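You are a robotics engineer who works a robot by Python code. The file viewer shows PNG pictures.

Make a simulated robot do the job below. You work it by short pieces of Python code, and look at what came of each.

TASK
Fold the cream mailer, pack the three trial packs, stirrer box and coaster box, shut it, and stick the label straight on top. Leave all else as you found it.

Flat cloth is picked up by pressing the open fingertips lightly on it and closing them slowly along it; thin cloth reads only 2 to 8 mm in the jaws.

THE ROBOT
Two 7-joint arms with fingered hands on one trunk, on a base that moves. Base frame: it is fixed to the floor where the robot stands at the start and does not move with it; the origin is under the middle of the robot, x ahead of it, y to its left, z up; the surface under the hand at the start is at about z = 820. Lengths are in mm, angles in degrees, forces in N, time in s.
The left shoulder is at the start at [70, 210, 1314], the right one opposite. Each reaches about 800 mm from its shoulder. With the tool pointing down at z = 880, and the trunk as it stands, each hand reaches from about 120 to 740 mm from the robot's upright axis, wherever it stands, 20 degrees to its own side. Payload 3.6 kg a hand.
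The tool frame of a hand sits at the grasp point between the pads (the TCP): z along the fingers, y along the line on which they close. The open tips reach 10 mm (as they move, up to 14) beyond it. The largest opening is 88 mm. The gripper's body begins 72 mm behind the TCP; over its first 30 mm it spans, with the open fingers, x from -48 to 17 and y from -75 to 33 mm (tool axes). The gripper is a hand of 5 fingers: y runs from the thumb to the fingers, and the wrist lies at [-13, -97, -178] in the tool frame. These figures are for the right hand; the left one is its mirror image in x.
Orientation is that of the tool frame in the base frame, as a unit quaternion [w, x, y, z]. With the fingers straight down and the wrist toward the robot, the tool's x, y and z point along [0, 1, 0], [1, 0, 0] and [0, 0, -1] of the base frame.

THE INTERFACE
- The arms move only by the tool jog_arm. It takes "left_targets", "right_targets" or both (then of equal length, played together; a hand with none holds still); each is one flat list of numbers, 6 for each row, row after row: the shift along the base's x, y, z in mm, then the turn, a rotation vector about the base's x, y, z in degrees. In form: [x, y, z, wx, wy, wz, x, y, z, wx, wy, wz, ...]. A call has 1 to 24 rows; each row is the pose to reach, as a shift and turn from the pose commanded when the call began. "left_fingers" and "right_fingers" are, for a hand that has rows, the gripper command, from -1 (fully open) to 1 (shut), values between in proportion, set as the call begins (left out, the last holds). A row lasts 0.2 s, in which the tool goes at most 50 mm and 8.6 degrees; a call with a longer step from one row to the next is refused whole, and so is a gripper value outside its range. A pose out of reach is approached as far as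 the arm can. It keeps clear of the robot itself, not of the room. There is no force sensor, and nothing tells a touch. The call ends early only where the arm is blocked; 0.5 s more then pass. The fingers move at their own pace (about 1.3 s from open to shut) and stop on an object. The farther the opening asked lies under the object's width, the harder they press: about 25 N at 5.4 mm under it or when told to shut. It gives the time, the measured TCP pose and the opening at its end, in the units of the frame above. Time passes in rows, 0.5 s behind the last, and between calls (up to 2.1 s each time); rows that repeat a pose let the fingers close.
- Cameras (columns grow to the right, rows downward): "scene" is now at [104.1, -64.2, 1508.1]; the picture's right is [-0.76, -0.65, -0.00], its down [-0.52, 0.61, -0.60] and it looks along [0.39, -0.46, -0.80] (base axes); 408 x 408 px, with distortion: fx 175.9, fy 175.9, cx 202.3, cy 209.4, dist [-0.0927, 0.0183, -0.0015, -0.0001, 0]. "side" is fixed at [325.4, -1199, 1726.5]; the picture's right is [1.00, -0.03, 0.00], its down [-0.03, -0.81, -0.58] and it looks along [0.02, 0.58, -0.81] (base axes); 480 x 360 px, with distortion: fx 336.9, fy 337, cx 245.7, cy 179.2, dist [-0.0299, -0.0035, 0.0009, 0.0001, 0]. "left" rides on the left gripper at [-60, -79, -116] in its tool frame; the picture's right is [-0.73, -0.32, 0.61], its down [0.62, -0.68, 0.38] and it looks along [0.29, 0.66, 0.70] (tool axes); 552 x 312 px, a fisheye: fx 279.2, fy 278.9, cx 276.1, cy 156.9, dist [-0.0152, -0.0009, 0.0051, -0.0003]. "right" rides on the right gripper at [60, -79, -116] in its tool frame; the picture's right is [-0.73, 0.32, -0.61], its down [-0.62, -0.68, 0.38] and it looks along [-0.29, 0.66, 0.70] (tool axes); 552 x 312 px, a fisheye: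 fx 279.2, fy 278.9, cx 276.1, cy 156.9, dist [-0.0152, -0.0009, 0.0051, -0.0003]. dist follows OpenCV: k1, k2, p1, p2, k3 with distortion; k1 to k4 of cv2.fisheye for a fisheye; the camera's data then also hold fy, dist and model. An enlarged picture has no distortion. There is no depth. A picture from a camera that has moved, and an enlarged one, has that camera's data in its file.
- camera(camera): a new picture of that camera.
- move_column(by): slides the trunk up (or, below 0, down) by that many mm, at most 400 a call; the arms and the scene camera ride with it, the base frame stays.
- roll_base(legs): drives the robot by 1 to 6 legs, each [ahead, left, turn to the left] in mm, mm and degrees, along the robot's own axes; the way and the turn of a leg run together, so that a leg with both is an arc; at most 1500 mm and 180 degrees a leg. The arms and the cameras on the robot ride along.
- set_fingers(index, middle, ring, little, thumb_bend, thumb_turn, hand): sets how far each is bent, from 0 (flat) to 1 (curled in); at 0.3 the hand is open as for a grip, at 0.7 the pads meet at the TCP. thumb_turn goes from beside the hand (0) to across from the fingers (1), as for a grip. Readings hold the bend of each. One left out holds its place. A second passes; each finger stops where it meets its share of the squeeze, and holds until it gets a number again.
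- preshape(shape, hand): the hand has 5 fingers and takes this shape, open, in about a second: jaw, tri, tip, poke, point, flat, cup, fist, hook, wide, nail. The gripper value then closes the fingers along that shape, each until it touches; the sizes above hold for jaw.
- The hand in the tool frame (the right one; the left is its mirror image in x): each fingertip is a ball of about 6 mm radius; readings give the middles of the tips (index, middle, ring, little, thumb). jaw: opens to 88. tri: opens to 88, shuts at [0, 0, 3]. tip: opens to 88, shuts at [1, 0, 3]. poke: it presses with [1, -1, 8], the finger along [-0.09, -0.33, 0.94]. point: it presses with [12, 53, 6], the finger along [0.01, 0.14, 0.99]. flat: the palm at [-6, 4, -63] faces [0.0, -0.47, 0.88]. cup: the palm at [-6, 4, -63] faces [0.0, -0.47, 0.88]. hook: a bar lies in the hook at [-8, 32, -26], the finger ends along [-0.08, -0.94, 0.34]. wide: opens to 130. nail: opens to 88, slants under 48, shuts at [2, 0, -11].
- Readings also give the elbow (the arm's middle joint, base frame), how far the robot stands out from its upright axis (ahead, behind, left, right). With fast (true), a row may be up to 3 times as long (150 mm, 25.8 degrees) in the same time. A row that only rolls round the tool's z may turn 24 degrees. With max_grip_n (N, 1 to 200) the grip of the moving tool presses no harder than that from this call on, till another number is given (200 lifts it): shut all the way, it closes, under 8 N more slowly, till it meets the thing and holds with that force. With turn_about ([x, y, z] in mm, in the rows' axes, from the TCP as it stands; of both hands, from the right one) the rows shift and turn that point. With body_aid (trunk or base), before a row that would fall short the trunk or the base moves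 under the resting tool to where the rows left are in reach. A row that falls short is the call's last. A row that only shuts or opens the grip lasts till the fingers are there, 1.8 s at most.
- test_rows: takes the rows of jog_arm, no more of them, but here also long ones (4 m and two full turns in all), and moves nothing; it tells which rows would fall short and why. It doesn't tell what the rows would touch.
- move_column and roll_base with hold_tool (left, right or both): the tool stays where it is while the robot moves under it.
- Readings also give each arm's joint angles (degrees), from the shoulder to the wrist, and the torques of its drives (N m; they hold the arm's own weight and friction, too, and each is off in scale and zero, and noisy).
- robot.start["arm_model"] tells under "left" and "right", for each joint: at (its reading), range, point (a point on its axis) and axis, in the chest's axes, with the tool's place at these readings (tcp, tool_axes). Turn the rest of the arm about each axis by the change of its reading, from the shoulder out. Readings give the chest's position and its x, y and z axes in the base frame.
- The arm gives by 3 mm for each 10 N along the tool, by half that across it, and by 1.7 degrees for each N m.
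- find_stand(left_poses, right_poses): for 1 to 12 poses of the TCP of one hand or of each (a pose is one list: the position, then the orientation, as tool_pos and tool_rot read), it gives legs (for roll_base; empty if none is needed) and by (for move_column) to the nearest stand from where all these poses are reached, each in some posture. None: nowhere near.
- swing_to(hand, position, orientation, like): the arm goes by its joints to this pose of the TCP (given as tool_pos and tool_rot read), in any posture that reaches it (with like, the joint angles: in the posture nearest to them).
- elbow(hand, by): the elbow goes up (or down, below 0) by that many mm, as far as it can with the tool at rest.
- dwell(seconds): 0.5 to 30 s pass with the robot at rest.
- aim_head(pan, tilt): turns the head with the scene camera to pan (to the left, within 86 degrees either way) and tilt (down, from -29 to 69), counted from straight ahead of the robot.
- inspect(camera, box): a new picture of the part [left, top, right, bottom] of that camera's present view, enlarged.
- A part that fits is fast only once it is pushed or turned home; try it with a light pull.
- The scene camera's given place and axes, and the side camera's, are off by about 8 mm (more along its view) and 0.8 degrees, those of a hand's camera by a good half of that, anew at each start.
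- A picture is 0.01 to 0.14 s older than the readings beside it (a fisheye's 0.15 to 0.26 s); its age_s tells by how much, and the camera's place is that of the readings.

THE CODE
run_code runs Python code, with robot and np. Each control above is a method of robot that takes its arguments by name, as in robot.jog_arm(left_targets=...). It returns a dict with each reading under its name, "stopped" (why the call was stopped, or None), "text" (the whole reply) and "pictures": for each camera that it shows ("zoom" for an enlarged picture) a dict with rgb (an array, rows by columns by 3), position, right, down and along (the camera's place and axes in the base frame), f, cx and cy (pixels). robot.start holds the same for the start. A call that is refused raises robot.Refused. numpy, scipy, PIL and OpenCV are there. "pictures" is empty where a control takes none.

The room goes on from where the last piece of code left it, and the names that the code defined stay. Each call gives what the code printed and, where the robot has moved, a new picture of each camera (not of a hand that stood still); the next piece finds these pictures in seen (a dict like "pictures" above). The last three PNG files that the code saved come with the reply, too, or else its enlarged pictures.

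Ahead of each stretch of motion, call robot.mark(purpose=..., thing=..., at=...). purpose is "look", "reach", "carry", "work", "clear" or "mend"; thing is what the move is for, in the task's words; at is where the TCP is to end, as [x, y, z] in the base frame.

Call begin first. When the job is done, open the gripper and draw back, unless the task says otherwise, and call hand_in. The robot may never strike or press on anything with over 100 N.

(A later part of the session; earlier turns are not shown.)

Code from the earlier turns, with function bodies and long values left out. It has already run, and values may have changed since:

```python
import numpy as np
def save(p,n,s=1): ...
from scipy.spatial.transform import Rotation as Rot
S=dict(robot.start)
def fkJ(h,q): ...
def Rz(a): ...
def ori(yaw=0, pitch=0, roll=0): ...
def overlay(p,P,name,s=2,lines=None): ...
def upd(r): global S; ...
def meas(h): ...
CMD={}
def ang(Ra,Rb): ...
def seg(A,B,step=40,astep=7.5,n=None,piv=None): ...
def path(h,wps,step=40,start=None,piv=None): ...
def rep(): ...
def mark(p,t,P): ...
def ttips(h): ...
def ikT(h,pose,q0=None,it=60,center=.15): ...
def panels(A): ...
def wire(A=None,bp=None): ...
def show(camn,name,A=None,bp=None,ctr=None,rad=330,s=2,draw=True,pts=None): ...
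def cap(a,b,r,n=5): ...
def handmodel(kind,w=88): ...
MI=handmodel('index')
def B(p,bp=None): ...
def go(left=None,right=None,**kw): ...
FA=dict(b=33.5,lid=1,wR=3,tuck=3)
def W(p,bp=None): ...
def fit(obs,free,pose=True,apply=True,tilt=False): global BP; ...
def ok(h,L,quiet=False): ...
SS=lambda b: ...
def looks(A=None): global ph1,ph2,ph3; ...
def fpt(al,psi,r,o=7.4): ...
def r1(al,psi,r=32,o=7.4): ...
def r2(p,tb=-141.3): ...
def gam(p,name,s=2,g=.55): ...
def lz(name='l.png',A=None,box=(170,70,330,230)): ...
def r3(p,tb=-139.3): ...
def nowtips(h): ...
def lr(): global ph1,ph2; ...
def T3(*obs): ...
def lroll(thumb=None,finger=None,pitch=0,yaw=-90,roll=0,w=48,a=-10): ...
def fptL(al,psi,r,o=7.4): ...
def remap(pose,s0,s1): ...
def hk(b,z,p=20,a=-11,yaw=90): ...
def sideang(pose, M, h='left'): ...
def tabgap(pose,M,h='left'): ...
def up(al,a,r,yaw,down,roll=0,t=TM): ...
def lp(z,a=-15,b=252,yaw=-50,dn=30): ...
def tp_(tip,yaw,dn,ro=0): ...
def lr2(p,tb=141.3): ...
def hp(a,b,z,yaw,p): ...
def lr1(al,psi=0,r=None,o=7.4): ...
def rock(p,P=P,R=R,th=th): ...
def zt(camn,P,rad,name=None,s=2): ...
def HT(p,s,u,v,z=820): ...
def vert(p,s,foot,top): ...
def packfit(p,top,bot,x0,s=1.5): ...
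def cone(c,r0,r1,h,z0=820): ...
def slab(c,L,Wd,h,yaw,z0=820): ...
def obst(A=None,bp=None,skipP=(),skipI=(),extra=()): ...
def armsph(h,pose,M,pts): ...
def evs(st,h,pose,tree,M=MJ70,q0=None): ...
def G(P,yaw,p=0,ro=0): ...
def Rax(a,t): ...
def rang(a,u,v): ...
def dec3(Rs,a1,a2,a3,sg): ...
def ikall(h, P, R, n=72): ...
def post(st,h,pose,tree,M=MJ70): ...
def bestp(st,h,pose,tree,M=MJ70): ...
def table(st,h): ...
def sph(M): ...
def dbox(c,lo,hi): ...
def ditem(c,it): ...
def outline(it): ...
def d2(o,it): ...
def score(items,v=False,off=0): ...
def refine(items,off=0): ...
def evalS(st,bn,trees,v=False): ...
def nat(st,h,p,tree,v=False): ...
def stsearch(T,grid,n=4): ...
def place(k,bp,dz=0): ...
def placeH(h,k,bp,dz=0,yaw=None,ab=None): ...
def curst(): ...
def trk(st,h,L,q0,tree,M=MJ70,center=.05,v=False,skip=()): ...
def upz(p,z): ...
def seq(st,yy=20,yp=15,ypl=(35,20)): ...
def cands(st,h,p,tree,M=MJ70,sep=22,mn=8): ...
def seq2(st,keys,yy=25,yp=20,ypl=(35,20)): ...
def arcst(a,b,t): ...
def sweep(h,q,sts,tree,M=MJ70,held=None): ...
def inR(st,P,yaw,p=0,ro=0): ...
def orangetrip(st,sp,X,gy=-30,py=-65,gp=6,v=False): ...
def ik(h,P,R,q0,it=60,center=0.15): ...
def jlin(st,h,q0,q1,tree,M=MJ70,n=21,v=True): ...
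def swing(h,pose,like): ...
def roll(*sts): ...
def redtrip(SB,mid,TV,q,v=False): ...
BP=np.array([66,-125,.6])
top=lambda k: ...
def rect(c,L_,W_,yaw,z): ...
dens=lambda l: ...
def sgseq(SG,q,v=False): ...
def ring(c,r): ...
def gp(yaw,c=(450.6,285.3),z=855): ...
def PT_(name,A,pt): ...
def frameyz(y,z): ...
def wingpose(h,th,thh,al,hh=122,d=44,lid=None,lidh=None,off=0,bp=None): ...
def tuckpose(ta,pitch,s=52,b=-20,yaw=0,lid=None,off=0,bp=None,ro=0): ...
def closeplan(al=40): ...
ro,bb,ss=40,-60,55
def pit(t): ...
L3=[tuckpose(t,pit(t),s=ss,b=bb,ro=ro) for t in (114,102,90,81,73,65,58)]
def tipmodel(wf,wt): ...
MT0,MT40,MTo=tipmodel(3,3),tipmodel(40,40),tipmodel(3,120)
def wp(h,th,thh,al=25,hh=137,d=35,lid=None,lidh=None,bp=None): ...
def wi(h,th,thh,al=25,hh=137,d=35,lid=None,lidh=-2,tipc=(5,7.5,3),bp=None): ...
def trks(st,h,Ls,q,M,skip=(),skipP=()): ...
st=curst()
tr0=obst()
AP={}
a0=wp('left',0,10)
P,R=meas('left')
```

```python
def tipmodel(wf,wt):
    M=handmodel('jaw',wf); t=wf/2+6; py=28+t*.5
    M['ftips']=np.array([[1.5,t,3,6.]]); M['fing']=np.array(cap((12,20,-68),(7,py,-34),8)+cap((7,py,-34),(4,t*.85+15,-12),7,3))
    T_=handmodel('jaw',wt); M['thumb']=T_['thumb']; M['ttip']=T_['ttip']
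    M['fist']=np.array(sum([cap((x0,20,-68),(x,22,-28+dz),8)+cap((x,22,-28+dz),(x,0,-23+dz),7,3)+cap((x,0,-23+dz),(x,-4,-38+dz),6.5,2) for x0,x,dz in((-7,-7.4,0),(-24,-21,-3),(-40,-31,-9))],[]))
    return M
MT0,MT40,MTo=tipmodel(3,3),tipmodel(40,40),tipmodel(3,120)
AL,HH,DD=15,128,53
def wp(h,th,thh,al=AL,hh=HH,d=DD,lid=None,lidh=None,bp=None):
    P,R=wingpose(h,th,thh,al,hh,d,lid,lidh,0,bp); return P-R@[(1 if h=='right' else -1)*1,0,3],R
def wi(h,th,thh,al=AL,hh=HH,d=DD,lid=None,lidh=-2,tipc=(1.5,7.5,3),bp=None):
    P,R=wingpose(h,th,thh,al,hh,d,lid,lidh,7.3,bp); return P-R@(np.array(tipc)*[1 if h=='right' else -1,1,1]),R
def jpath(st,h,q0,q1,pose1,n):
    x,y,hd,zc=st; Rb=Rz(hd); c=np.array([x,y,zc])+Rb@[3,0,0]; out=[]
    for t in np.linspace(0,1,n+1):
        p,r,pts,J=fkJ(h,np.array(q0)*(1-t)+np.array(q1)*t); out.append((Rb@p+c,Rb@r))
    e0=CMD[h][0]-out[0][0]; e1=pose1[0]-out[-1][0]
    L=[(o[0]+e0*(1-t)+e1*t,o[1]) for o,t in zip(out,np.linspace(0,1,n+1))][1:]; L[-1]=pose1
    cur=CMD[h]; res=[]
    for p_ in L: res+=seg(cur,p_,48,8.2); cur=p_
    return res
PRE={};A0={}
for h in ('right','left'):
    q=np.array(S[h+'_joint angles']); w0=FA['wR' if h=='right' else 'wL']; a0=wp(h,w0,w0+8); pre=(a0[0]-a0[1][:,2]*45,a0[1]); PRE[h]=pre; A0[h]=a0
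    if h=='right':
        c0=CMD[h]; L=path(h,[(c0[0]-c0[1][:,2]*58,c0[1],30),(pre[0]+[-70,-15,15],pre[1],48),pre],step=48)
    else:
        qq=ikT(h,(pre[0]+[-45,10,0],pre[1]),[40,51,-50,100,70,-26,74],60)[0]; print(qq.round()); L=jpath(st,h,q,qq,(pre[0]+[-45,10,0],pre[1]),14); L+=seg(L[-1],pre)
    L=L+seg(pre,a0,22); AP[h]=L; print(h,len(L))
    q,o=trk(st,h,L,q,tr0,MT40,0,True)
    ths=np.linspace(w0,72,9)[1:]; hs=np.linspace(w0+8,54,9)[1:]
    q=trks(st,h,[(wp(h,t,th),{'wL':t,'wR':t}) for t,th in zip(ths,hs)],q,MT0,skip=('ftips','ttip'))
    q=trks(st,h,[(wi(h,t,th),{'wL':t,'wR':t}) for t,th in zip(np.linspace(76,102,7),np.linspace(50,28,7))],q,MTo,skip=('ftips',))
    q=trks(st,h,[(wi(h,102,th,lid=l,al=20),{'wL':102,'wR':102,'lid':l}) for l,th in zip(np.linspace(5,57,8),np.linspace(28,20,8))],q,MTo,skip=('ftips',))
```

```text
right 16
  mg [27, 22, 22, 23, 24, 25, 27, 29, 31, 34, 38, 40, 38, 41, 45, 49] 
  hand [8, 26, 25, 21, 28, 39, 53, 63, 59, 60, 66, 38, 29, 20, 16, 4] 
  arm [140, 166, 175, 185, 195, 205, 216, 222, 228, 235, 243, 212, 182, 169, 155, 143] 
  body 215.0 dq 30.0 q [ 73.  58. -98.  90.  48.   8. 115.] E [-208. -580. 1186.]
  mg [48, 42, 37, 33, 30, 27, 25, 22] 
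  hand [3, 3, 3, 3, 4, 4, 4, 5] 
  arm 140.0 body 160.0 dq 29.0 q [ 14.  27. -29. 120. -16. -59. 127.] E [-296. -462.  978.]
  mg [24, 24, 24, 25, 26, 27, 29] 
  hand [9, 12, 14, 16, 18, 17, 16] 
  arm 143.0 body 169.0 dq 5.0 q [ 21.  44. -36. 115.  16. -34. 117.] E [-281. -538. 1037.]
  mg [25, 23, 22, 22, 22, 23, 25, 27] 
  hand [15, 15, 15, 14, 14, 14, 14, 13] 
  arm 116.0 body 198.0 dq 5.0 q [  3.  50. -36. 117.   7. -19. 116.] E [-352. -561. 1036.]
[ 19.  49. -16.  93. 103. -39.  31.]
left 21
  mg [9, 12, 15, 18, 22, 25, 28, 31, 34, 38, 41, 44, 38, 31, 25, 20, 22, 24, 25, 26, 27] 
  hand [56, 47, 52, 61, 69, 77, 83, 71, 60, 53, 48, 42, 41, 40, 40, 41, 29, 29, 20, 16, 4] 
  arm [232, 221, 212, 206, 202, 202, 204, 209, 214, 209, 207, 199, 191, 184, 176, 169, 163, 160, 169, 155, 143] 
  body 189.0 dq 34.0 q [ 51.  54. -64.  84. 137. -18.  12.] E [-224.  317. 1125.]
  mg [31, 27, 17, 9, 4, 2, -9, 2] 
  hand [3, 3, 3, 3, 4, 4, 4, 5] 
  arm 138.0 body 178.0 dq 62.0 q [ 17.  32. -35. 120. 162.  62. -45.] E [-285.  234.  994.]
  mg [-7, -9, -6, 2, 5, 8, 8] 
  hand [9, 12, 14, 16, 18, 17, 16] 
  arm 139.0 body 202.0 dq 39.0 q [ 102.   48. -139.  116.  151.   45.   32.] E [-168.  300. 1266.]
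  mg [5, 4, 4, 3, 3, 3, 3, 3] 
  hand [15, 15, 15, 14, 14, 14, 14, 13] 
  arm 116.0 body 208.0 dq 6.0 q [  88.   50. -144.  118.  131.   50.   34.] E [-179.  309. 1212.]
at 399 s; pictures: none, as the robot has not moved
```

```python
def planW(al0,al1,lead=8,v=True):
  for h in ('right','left'):
    q=np.array(S[h+'_joint angles']); w0=FA['wR' if h=='right' else 'wL']; a0=wp(h,w0,w0+lead,al=al0); pre=(a0[0]-a0[1][:,2]*45,a0[1]); PRE[h]=pre; A0[h]=a0
    if h=='right':
        c0=CMD[h]; L=path(h,[(c0[0]-c0[1][:,2]*58,c0[1],30),(pre[0]+[-60,-10,15],pre[1],48),pre],step=48)
    else:
        m=(np.array([-20,120,985.]),ori(-22,8,-25))
        L=path(h,[m,(pre[0]+[-50,10,5],pre[1]),pre],step=48)
    L=L+seg(pre,a0,22); AP[h]=L; print(h,len(L))
    q,o=trk(st,h,L,q,tr0,MT40,0,True)
    ths=np.linspace(w0,72,9)[1:]; hs=np.linspace(w0+lead,54,9)[1:]; als=np.linspace(al0,al1,9)[1:]
    q=trks(st,h,[(wp(h,t,th,al=a),{'wL':t,'wR':t}) for t,th,a in zip(ths,hs,als)],q,MT0,skip=('ftips','ttip'))
    q=trks(st,h,[(wi(h,t,th,al=a),{'wL':t,'wR':t}) for t,th,a in zip(np.linspace(76,102,7),np.linspace(50,28,7),np.linspace(al1,28,7))],q,MTo,skip=('ftips',))
    q=trks(st,h,[(wi(h,102,th,lid=l,al=28),{'wL':102,'wR':102,'lid':l}) for l,th in zip(np.linspace(5,57,8),np.linspace(28,20,8))],q,MTo,skip=('ftips',))
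planW(30,22)
```

```text
right 16
  mg [27, 22, 22, 22, 22, 23, 24, 26, 29, 32, 35, 42, 50, 50, 50, 51] 
  hand [8, 26, 25, 21, 25, 34, 46, 61, 55, 52, 55, 32, 28, 19, 16, 3] 
  arm [140, 166, 174, 182, 190, 197, 205, 214, 223, 227, 232, 206, 181, 167, 154, 141] 
  body 215.0 dq 14.0 q [ 49.  53. -55.  93.  75. -28.  65.] E [-225. -568. 1123.]
  mg [45, 40, 35, 31, 28, 24, 18, 12] 
  hand [3, 3, 3, 3, 3, 4, 4, 5] 
  arm 139.0 body 193.0 dq 18.0 q [ 24.  35. -39. 121.  -9. -69. 131.] E [-260. -498. 1015.]
  mg [16, 19, 22, 24, 24, 26, 27] 
  hand [9, 12, 14, 16, 17, 16, 14] 
  arm 142.0 body 198.0 dq 5.0 q [ 33.  48. -44. 117.  23. -47. 112.] E [-250. -550. 1070.]
  mg [24, 22, 20, 20, 20, 20, 22, 24] 
  hand [14, 14, 13, 13, 13, 12, 12, 12] 
  arm 112.0 body 203.0 dq 3.0 q [ 11.  54. -44. 120.   9. -28. 116.] E [-328. -574. 1057.]
left 17
  mg [8, 11, 15, 19, 25, 28, 31, 34, 36, 39, 42, 44, 50, 51, 53, 56, 56] 
  hand [72, 77, 89, 107, 125, 127, 110, 94, 79, 65, 53, 42, 27, 28, 19, 16, 3] 
  arm [248, 253, 261, 272, 248, 237, 226, 217, 210, 203, 198, 195, 188, 181, 167, 154, 141] 
  body 202.0 dq 35.0 q [ 67.  57. -80.  88. 105. -20.  43.] E [-208.  325. 1171.]
  mg [49, 43, 37, 32, 28, 25, 17, 8] 
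  hand [3, 3, 3, 3, 3, 4, 4, 5] 
  arm 139.0 body 212.0 dq 36.0 q [ 38.  45. -57. 121.  -7. -73. 147.] E [-231.  283. 1066.]
  mg [13, 17, 21, 23, 23, 24, 26] 
  hand [9, 12, 14, 16, 17, 16, 14] 
  arm 142.0 body 215.0 dq 5.0 q [ 46.  55. -62. 118.  18. -45. 129.] E [-235.  320. 1115.]
  mg [23, 21, 19, 19, 19, 19, 21, 23] 
  hand [14, 14, 13, 13, 13, 12, 12, 12] 
  arm 112.0 body 207.0 dq 3.0 q [ 24.  60. -61. 121.  -6. -30. 139.] E [-303.  338. 1089.]
at 399 s; pictures: none, as the robot has not moved
```

```python
h='left'; q0=np.array(S['left_joint angles']); pre=PRE[h]; a0=A0[h]; res=[]
for P_ in [(-20,120,985),(0,70,1000),(-40,60,1010),(20,100,1010)]:
  for y in (-30,-15,0):
    for p_ in (-5,8,20):
      for r_ in (-10,-25,-40):
        m=(np.array(P_,float),ori(y,p_,r_)); L=path(h,[m,(pre[0]+[-50,10,5],pre[1]),pre],step=48)+seg(pre,a0,22)
        q,o=trk(st,h,L,q0,tr0,MT40,0)
        res.append((o[:,4].max()+abs(trk.E[2]-1120)*.3+len(L),P_,y,p_,r_,len(L),o[:,4].max().round(),o[:-3,1].min().round(),q.round(),trk.E.round()))
res.sort(key=lambda r:r[0])
for r in res[:5]: print(r[1:])
```

```text
((-40, 60, 1010), 0, 8, -10, 19, np.float64(13.0), np.float64(27.0), array([ 50.,  53., -56.,  88.,  92., -30.,  47.]), array([-219.,  314., 1125.]))
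((-20, 120, 985), 0, 8, -10, 19, np.float64(12.0), np.float64(27.0), array([ 53.,  54., -60.,  88.,  94., -28.,  46.]), array([-217.,  317., 1133.]))
((0, 70, 1000), 0, 8, -10, 19, np.float64(13.0), np.float64(27.0), array([ 53.,  54., -59.,  88.,  94., -28.,  46.]), array([-217.,  317., 1132.]))
((20, 100, 1010), 0, 8, -10, 19, np.float64(14.0), np.float64(27.0), array([ 53.,  54., -60.,  88.,  94., -28.,  46.]), array([-217.,  317., 1133.]))
((-40, 60, 1010), 0, 20, -10, 19, np.float64(16.0), np.float64(27.0), array([ 51.,  53., -57.,  88.,  92., -30.,  47.]), array([-219.,  315., 1127.]))
at 399 s; pictures: none, as the robot has not moved
```

```python
m=(np.array([-20,110,990.]),ori(0,8,-10)); pre=PRE['left']
LL=path('left',[m,(pre[0]+[-50,10,5],pre[1]),pre],step=48); LR=AP['right'][:-3]
print(len(LL),len(LR),np.round(LR[-1][0]-PRE['right'][0]))
q,o=trk(st,'right',LR,np.array(S['right_joint angles']),tr0,handmodel('jaw',44),0,True)
q,o=trk(st,'left',LL,np.array(S['left_joint angles']),tr0,tipmodel(88,88),0,True)
go(left=LL,right=LR,left_fingers=1-40/44)
r=upd(robot.preshape(shape='tip',hand='right'))
p2=show('side','a.png',ctr=W((40,0,990)),rad=260); p3=show('left','b.png'); p4=show('right','c.png')
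```

```text
16 13 [0. 0. 0.]
  mg [27, 22, 22, 22, 22, 23, 24, 26, 29, 32, 35, 42, 50] 
  hand [16, 27, 24, 22, 25, 33, 45, 49, 48, 50, 54, 32, 30] 
  arm [140, 166, 174, 182, 190, 197, 205, 214, 223, 227, 232, 206, 181] 
  body 215.0 dq 14.0 q [ 49.  59. -52.  94.  85. -30.  57.] E [-241. -587. 1140.]
  mg [5, 4, 3, 4, 4, 5, 7, 12, 17, 22, 27, 33, 38, 44, 50, 49] 
  hand [62, 65, 73, 87, 101, 115, 125, 109, 93, 78, 65, 51, 40, 36, 35, 45] 
  arm [247, 249, 250, 252, 254, 257, 255, 249, 245, 242, 240, 233, 213, 195, 188, 181] 
  body 179.0 dq 12.0 q [ 53.  58. -56.  88. 101. -32.  39.] E [-231.  331. 1144.]
left [ 163.    91.9 1055.3] err [ 3.2 -2.2  4.5] 0.2 w 39.3 q [ 53.  57. -55.  87. 101. -33.  40.] elb [-228.  329. 1145.]
right [ 151.9 -340.6 1050.3] err [-2.2  0.4 -1.3] 0.0 w 44.5 q [ 49.  59. -53.  94.  85. -30.  57.] elb [-245. -587. 1141.]
at 406 s; pictures: scene, right, left, side, a.png, b.png, c.png
```

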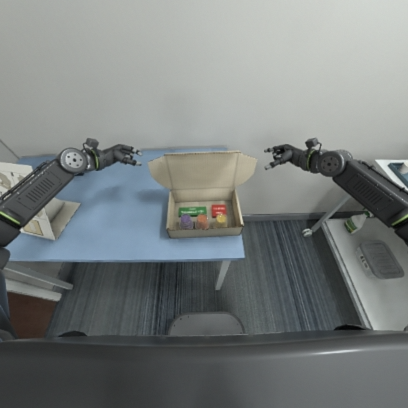

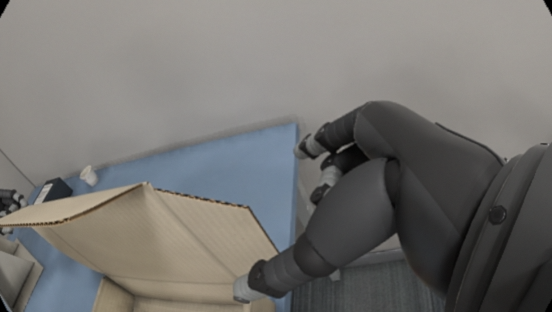

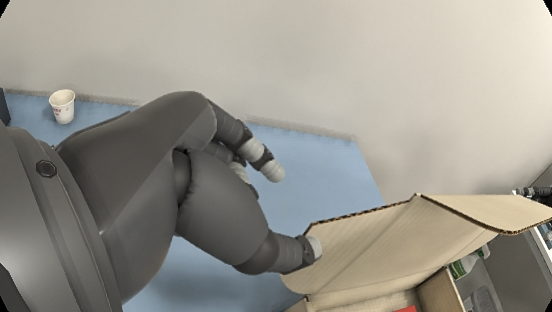

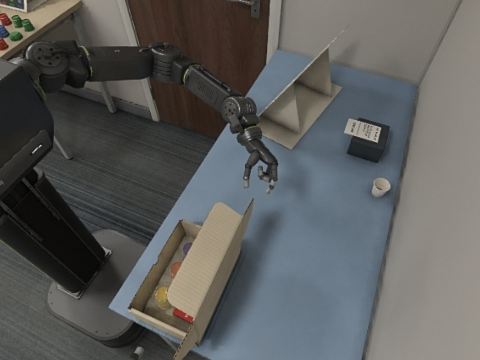

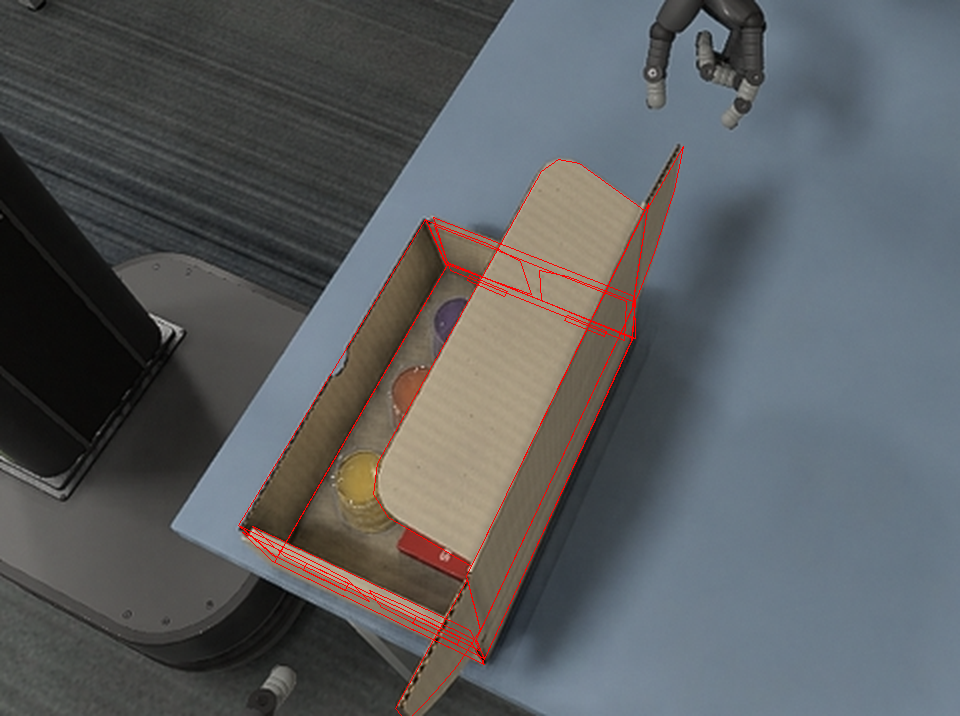

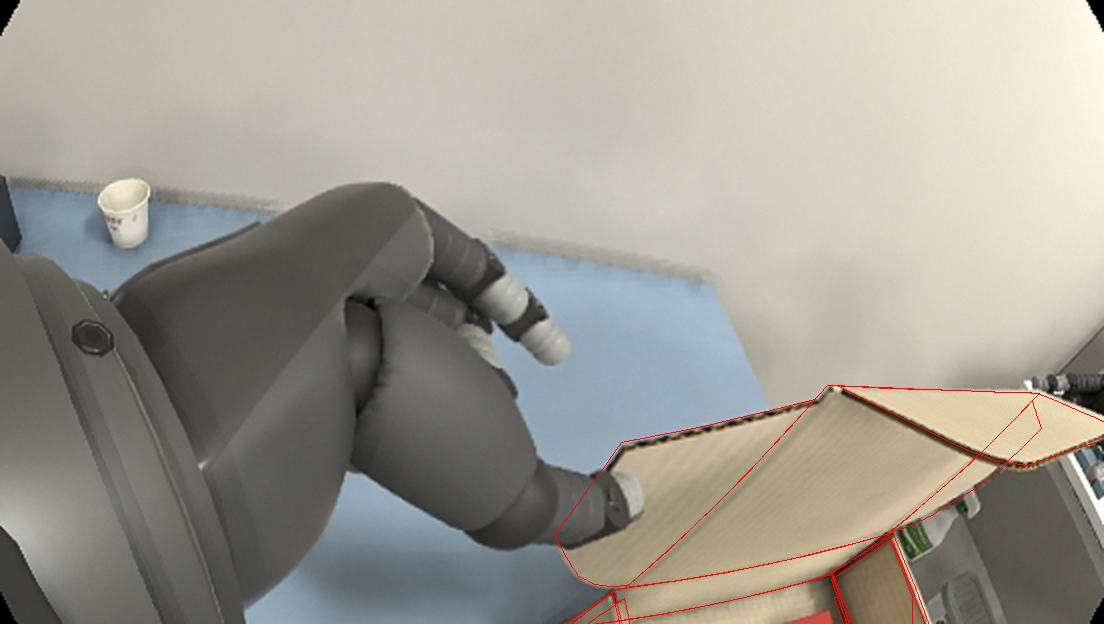

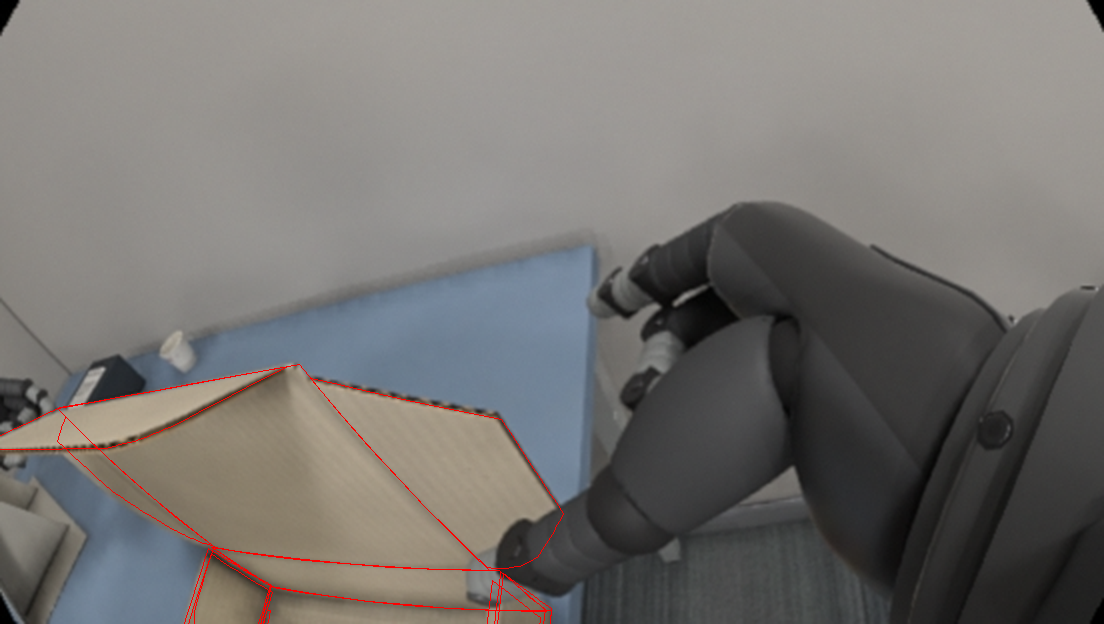

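```python
rep()
EC={h:np.clip(meas(h)[0]-CMD[h][0],-4,4)*.7 for h in('left','right')}
def ec(h,L): return [(p_[0]-EC[h],p_[1]) for p_ in L]
go(left=ec('left',seg(CMD['left'],A0['left'],n=3)),right=ec('right',seg(CMD['right'],A0['right'],n=3)),right_fingers=1-30/44,left_fingers=1-30/44)
for h in('left','right'): print(h,(meas(h)[0]-A0[h][0]).round(1))
p3=show('left','b.png'); p4=show('right','c.png')
```

```text
left [ 163.3   91.9 1055.3] err [ 3.5 -2.2  4.5] 0.2 w 39.3 q [ 53.  57. -55.  87. 101. -33.  40.] elb [-228.  329. 1145.]
right [ 152.1 -340.7 1050.1] err [-2.1  0.3 -1.5] 0.0 w 80.0 q [ 49.  59. -53.  94.  85. -30.  57.] elb [-245. -587. 1141.]
left [ 162.3   54.2 1026.6] err [ 1.  -3.   1.5] 0.2 w 29.0 q [ 52.  54. -59.  88.  93. -28.  47.] elb [-220.  317. 1135.]
right [ 163.4 -305.2 1027.6] err [ 0.3 -1.8 -1.8] 0.0 w 30.6 q [ 49.  53. -55.  93.  76. -28.  64.] elb [-229. -569. 1124.]
left [-1.5 -1.4 -1.3]
right [ 1.8 -2.  -0.8]
at 409 s; pictures: scene, right, left, side, b.png, c.png
```

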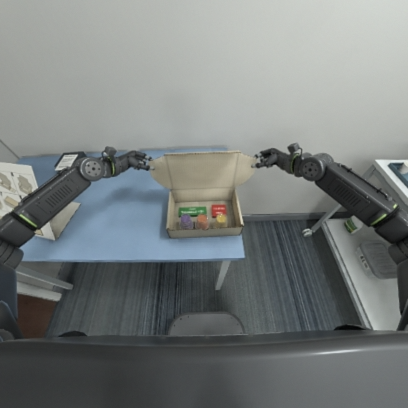

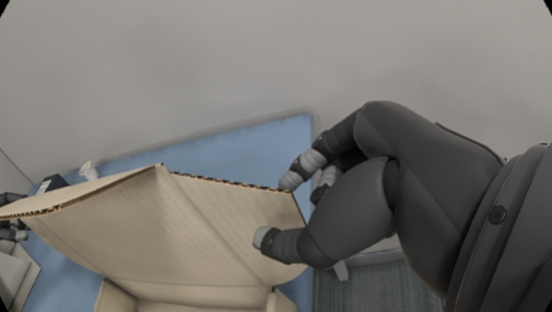

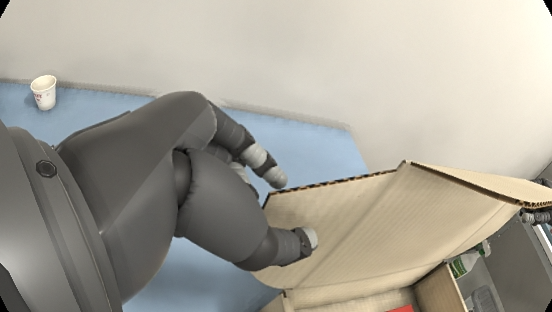

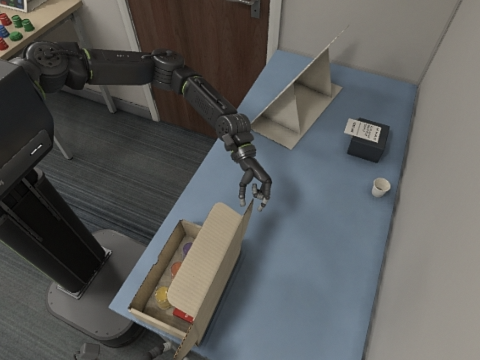

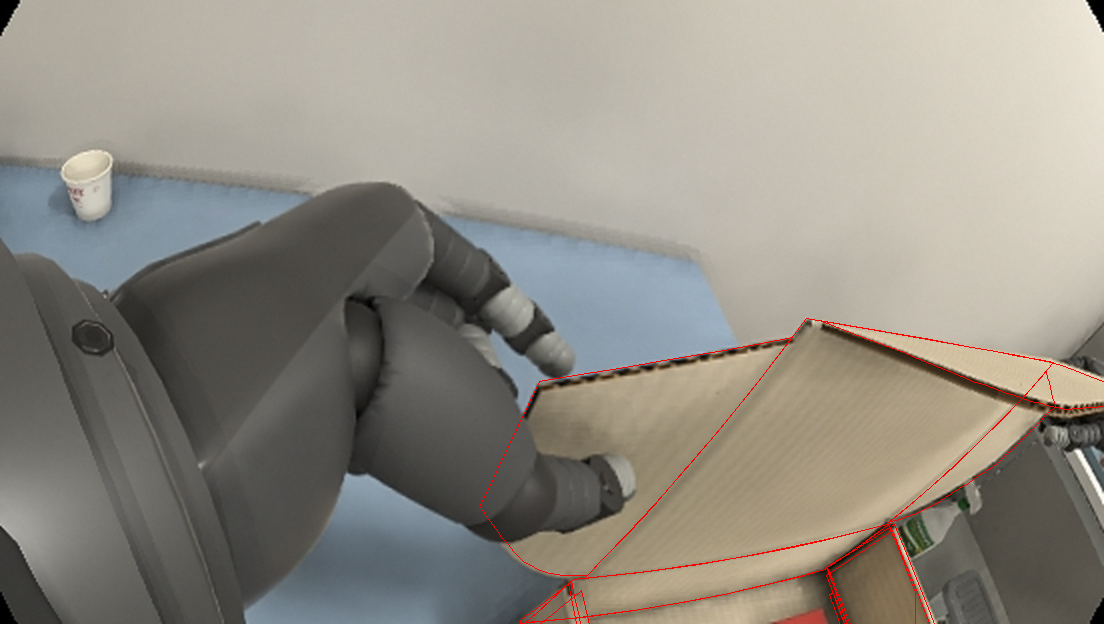

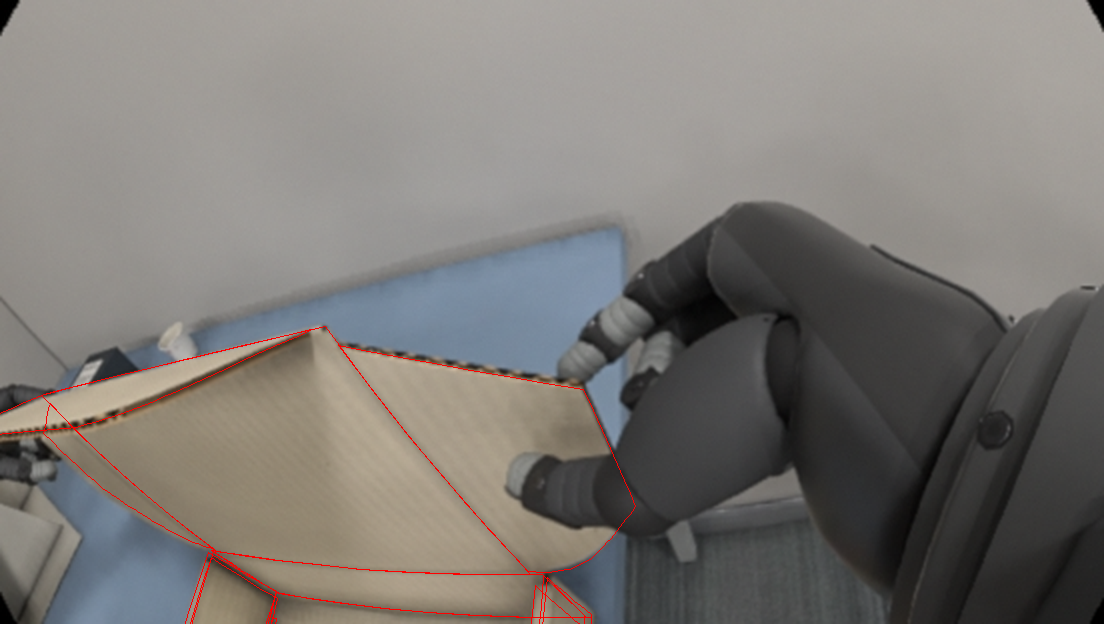

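```python
FW={}
for h in('left','right'):
    w0=FA['wR' if h=='right' else 'wL']; n=10
    FW[h]=[wp(h,t,th,al=a) for t,th,a in zip(np.linspace(w0,72,n+1)[1:],np.linspace(w0+8,54,n+1)[1:],np.linspace(30,22,n+1)[1:])]
    FW[h]=[(p_[0]-EC[h]*(1-(i+1)/n*.6),p_[1]) for i,p_ in enumerate(FW[h])]
print(ok('left',FW['left']),ok('right',FW['right']))
mark('work','mailer lid wings',FW['right'][-1][0])
go(left=[CMD['left']],right=[CMD['right']],left_fingers=1,right_fingers=1,max_grip_n=10)
go(left=FW['left'],right=FW['right'])
A={**FA,'wL':72,'wR':72}
p1=show('scene','a.png',A=A,ctr=W((40,0,950)),rad=260); p2=show('side','b.png',A=A,ctr=W((40,0,990)),rad=260)
for h in('left','right'): P,R=meas(h); print(h,B(ttips(h)[[0,4]]).round(1),((ttips(h)-P)@R)[[0,4]].round(1),S[h+'_bend'])
```

```text
True True
left [ 161.8   54.4 1028.1] err [ 0.4 -2.7  3. ] 0.2 w 0.0 q [ 52.  54. -59.  89.  92. -28.  47.] elb [-222.  317. 1135.]
right [ 163.5 -305.2 1027.6] err [ 0.4 -1.7 -1.8] 0.0 w 0.0 q [ 49.  53. -55.  93.  76. -28.  64.] elb [-229. -569. 1124.]
left [ 110.4   16.5 1032.9] err [-0.6 -1.3  2.4] 0.2 w 0.0 q [ 26.  37. -42. 122. -10. -72. 134.] elb [-259.  255. 1022.]
right [ 114.7 -270.5 1032.4] err [-0.8 -4.2  0.4] 0.6 w 0.0 q [ 23.  35. -38. 121. -10. -69. 130.] elb [-269. -495. 1011.]
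left [[  51.6  142.5 1032.2]
 [  43.2  135.  1032.1]] [[-1.2  4.5  3.6]
 [ 0.4 -6.5  1.7]] [0.68, 1.0, 1.0, 1.0, 0.69, 1.0]
right [[  54.6 -148.5 1032. ]
 [  45.4 -139.6 1033.6]] [[ 1.8  6.3  4.2]
 [ 1.8 -6.3  1.7]] [0.66, 1.0, 1.0, 1.0, 0.7, 1.0]
at 415 s; pictures: scene, right, left, side, a.png, b.png
```

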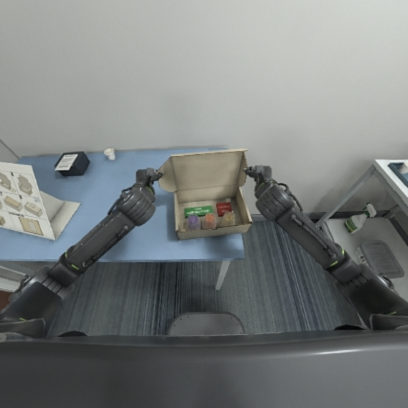

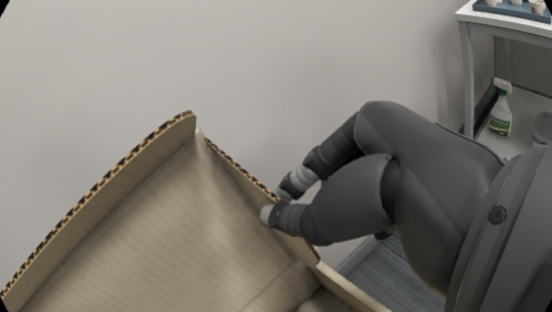

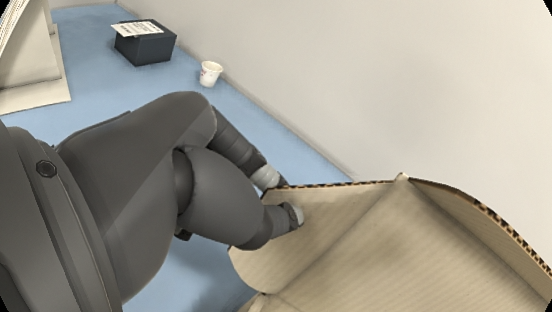

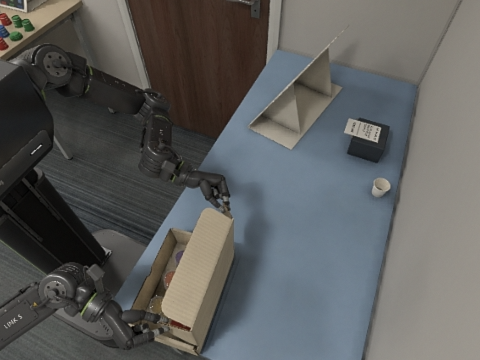

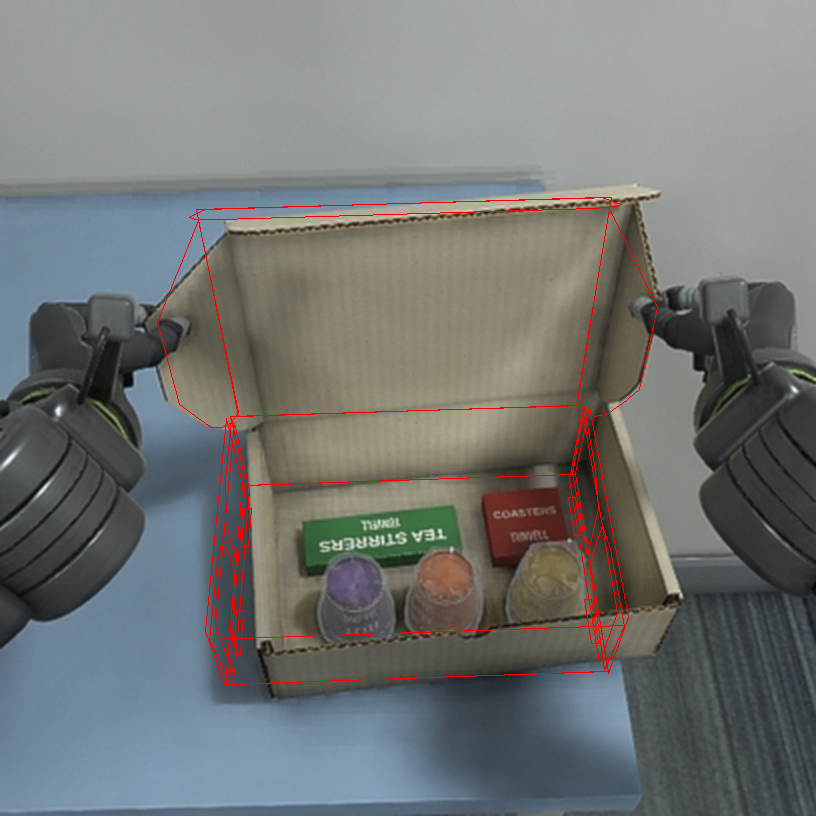

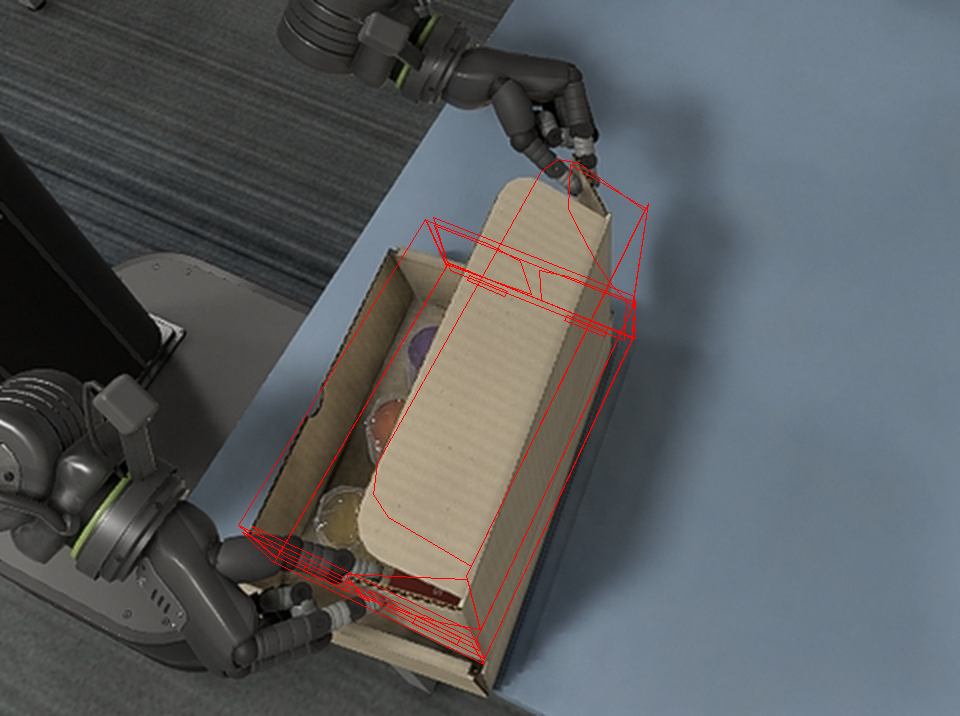

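```python
p1=show('scene','a.png',ctr=W((30,-20,950)),rad=220,draw=False); p2=show('side','b.png',ctr=W((20,-20,970)),rad=230,draw=False); p3=show('left','c.png',draw=False); p4=show('right','d.png',draw=False)
```

```text
at 415 s; pictures: b.png, c.png, d.png
```

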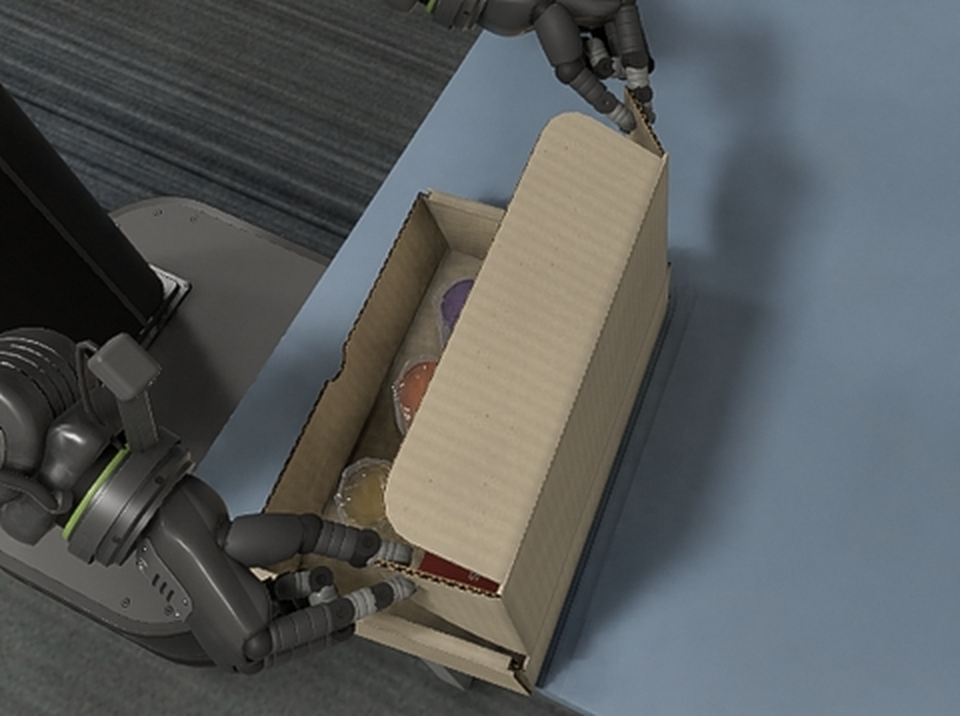

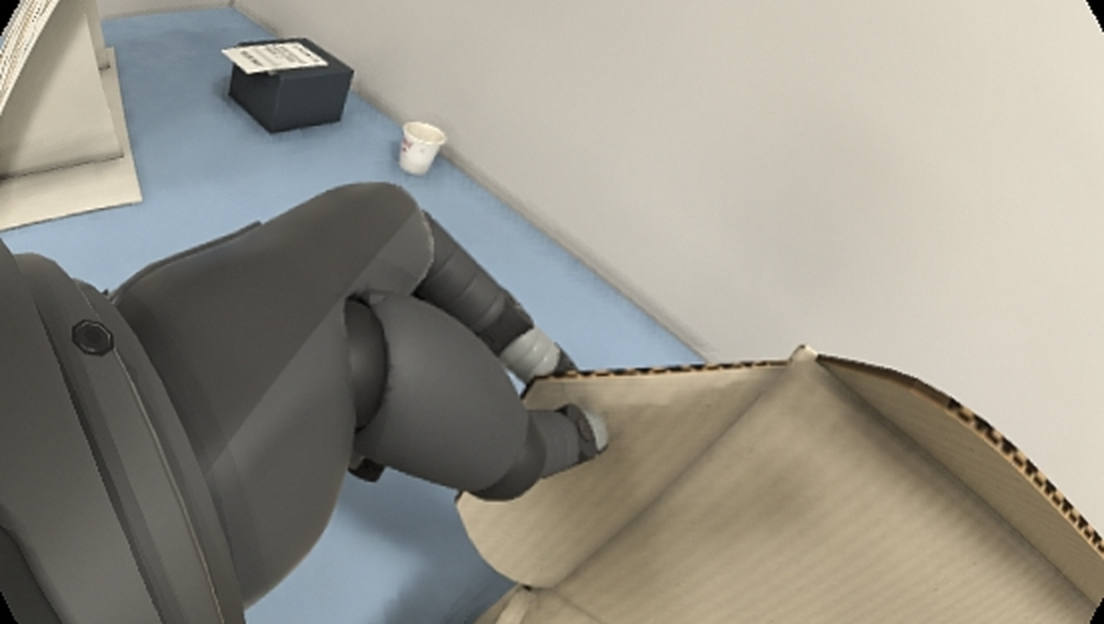

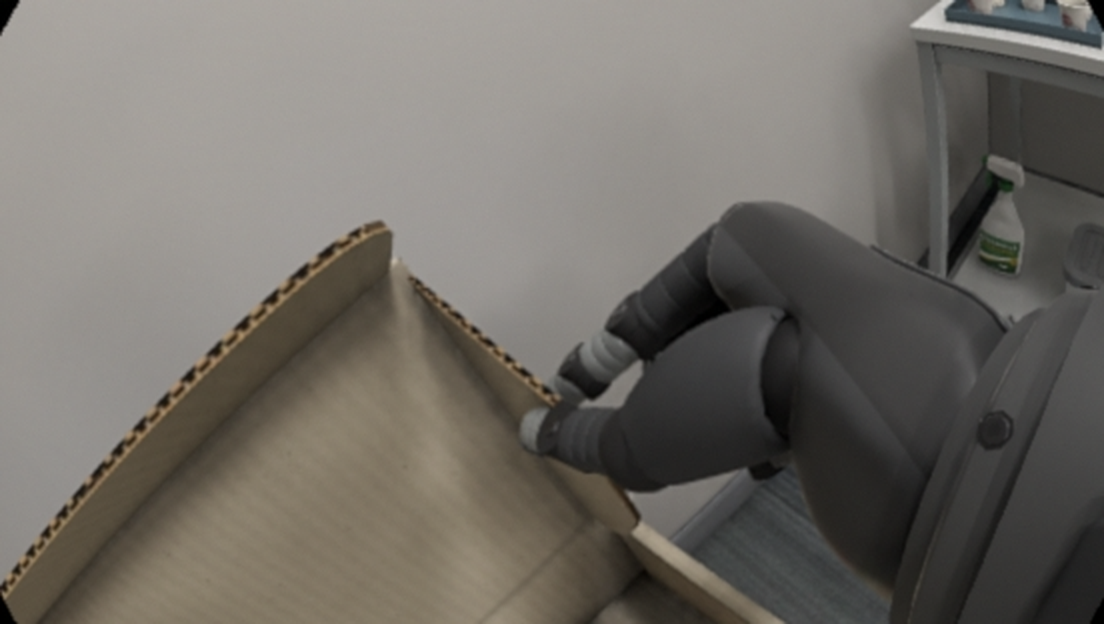

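View a.png

```text
The path a.png is not an absolute path, it should start with `/`. Maybe you meant /a.png?
```

```python
save(p1,'a.png',2)
```

```text
at 415 s; pictures: a.png
```

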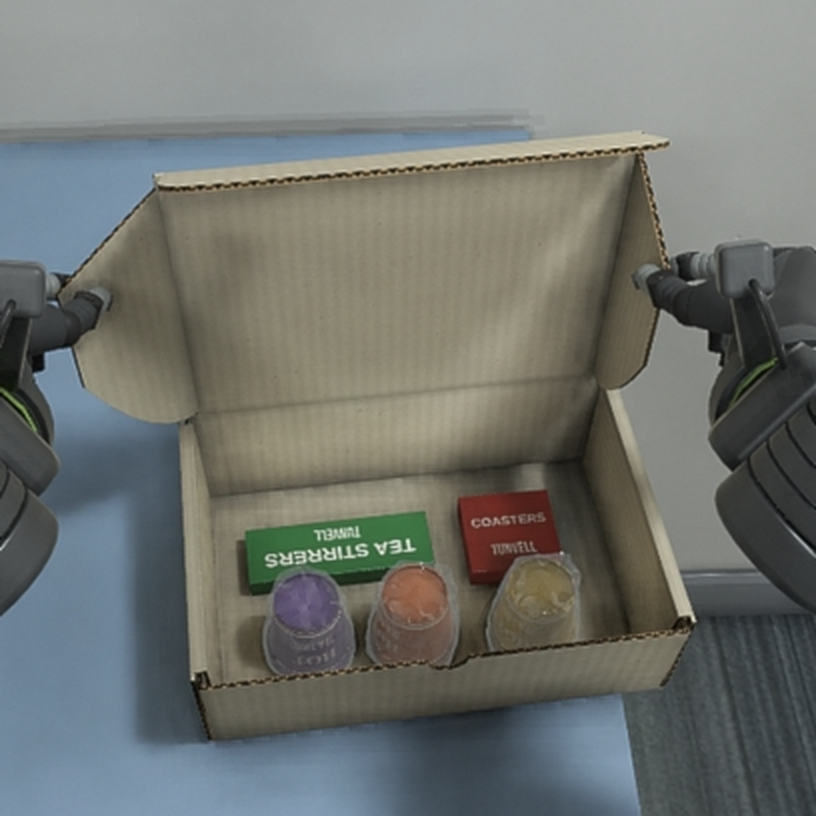

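```python
BP0=BP.copy(); FA0=dict(FA); FA.update(wL=55,wR=85)
obs=[(p1,2,[('f',-88,132.5,210,739),('f',-88,-132.5,662,685),('f',-164.5,129.5,203,686),('f',-164.5,-129.5,688,628),('wL',303,192,60,294),('wL',239,192,82,386),('wR',239,-192,643,365),('lid',164.5,123.5,198,415),('lid',164.5,-123.5,596,376),('lid',334.5,123.5,156,178)]),
(p2,2,[('lid',334.5,123.5,666,156),('lid',334.5,-123.5,501,596),('wL',303,192,628,88),('wR',303,-192,378,563),('base',88,-132.5,529,695),('f',-164.5,129.5,424,195)])]
A,bp6=fit(obs,['lid','wL','wR','f'],tilt=True,apply=False)
A,bp=fit(obs,['lid','wL','wR','f'],apply=False)
overlay(p1,None,'a.png',2,wire(A,bp6))
def wingco(h,A,bp):
    n='wL' if h=='left' else 'wR'; panels(A); R,t=panels.T[n]; o=[]
    for P in ttips(h)[[0,4]]:
        f=R.T@(B(P,bp)-t); o.append((f[0]-164.5,abs(f[1])-123.5,821.7-f[2]))
    return np.round(o,1)
for h in('left','right'): print(h,wingco(h,A,bp))
```

```text
BP [  67.2 -151.2    6.1    1.2   -0.7    0.3] {'lid': -0.9, 'wL': 39.7, 'wR': 92.0, 'f': 86.4} res [ 2. -1. -0. -0. -0. -1. -0.  0. -2.  0.  1.  1.  0.  1.  0.  1.  0.  1.
 -1. -1.  2. -0. -1.  3.  0. -1. -0. -0.  2. -0. -1. -0.]
BP [  67.1 -151.4    5.9] {'lid': 0.0, 'wL': 39.3, 'wR': 91.2, 'f': 85.6} res [ 2. -1. -0.  0. -1. -1. -0.  0. -2.  2.  1.  3.  0.  2.  1.  2. -0.  1.
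 -2.  1.  3.  1. -0.  2.  2.  1.  0.  0.  1.  1. -0. -0.]
left [[131.3  50.1   1.9]
 [130.8  50.6  -9.4]]
right [[129.9  54.1   4.2]
 [131.2  62.6  -5.4]]
at 415 s; pictures: a.png
```

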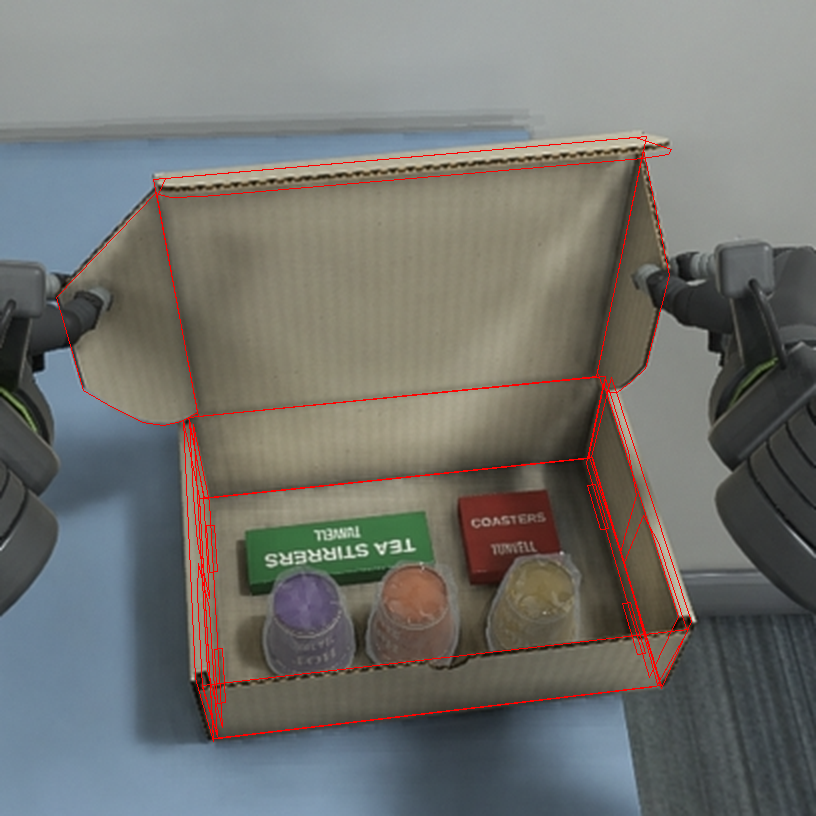

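```python
FA.update({k:round(float(A[k]),1) for k in('lid','wR','f')}); FA['wL']=43; BP=np.array(bp[:3]); BPT=np.array([66,-120,0.6])
CO={'left':(131,50.3),'right':(130.5,58.3)}
def blend(h,L,e1):
    e0=CMD[h][0]-L[0][0]; n=len(L)-1; print(h,'e0',e0.round(1),'rot',round(ang(CMD[h][1],L[0][1]),1))
    w=Rot.from_matrix(CMD[h][1]@L[0][1].T).as_rotvec()
    return [(p_[0]+e0*(1-i/n)+np.array(e1)*i/n,Rot.from_rotvec(w*(1-i/n)).as_matrix()@p_[1]) for i,p_ in enumerate(L)][1:]
n=7; ts=np.linspace(0,1,n+1); LL={}
for h,t0,t1,h0,h1,e1 in(('left',43,85,49,64,(0.5,1,-2)),('right',91,93,60,62,(0.5,3,0))):
    LL[h]=blend(h,[wp(h,t0+(t1-t0)*t,h0+(h1-h0)*t,al=22-8*t,hh=CO[h][0],d=CO[h][1],bp=BP+(BPT-BP)*t) for t in ts],e1)
    q,o=trk(st,h,LL[h],np.array(S[h+'_joint angles']),obst(skipP=('wL','wR')),MT0,0,True); print(LL[h][-1][0].round(1),CMD[h][0].round(1),ok(h,LL[h]))
```

```text
left e0 [ 1.1  1.6 -1.9] rot 1.9
  mg [10, 9, 9, 8, 8, 7, 7] 
  hand [45, 45, 45, 44, 44, 42, 41] 
  arm [142, 143, 143, 144, 142, 137, 132] 
  body 165.0 dq 3.0 q [ 21.  29. -44. 119. -30. -74. 145.] E [-268.  217.  992.]
[ 108.6   10.7 1030.7] [ 111.    17.8 1030.5] True
right e0 [ 0.4  4.8 -1.1] rot 2.0
  mg [12, 11, 11, 11, 10, 10, 10] 
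  hand [47, 49, 50, 52, 52, 53, 54] 
  arm [144, 147, 149, 150, 147, 144, 141] 
  body 145.0 dq 3.0 q [ 18.  25. -41. 119. -31. -71. 140.] E [-276. -448.  979.]
[ 103.1 -238.6 1032.6] [ 115.5 -266.3 1032. ] True
at 415 s; pictures: scene, side
```

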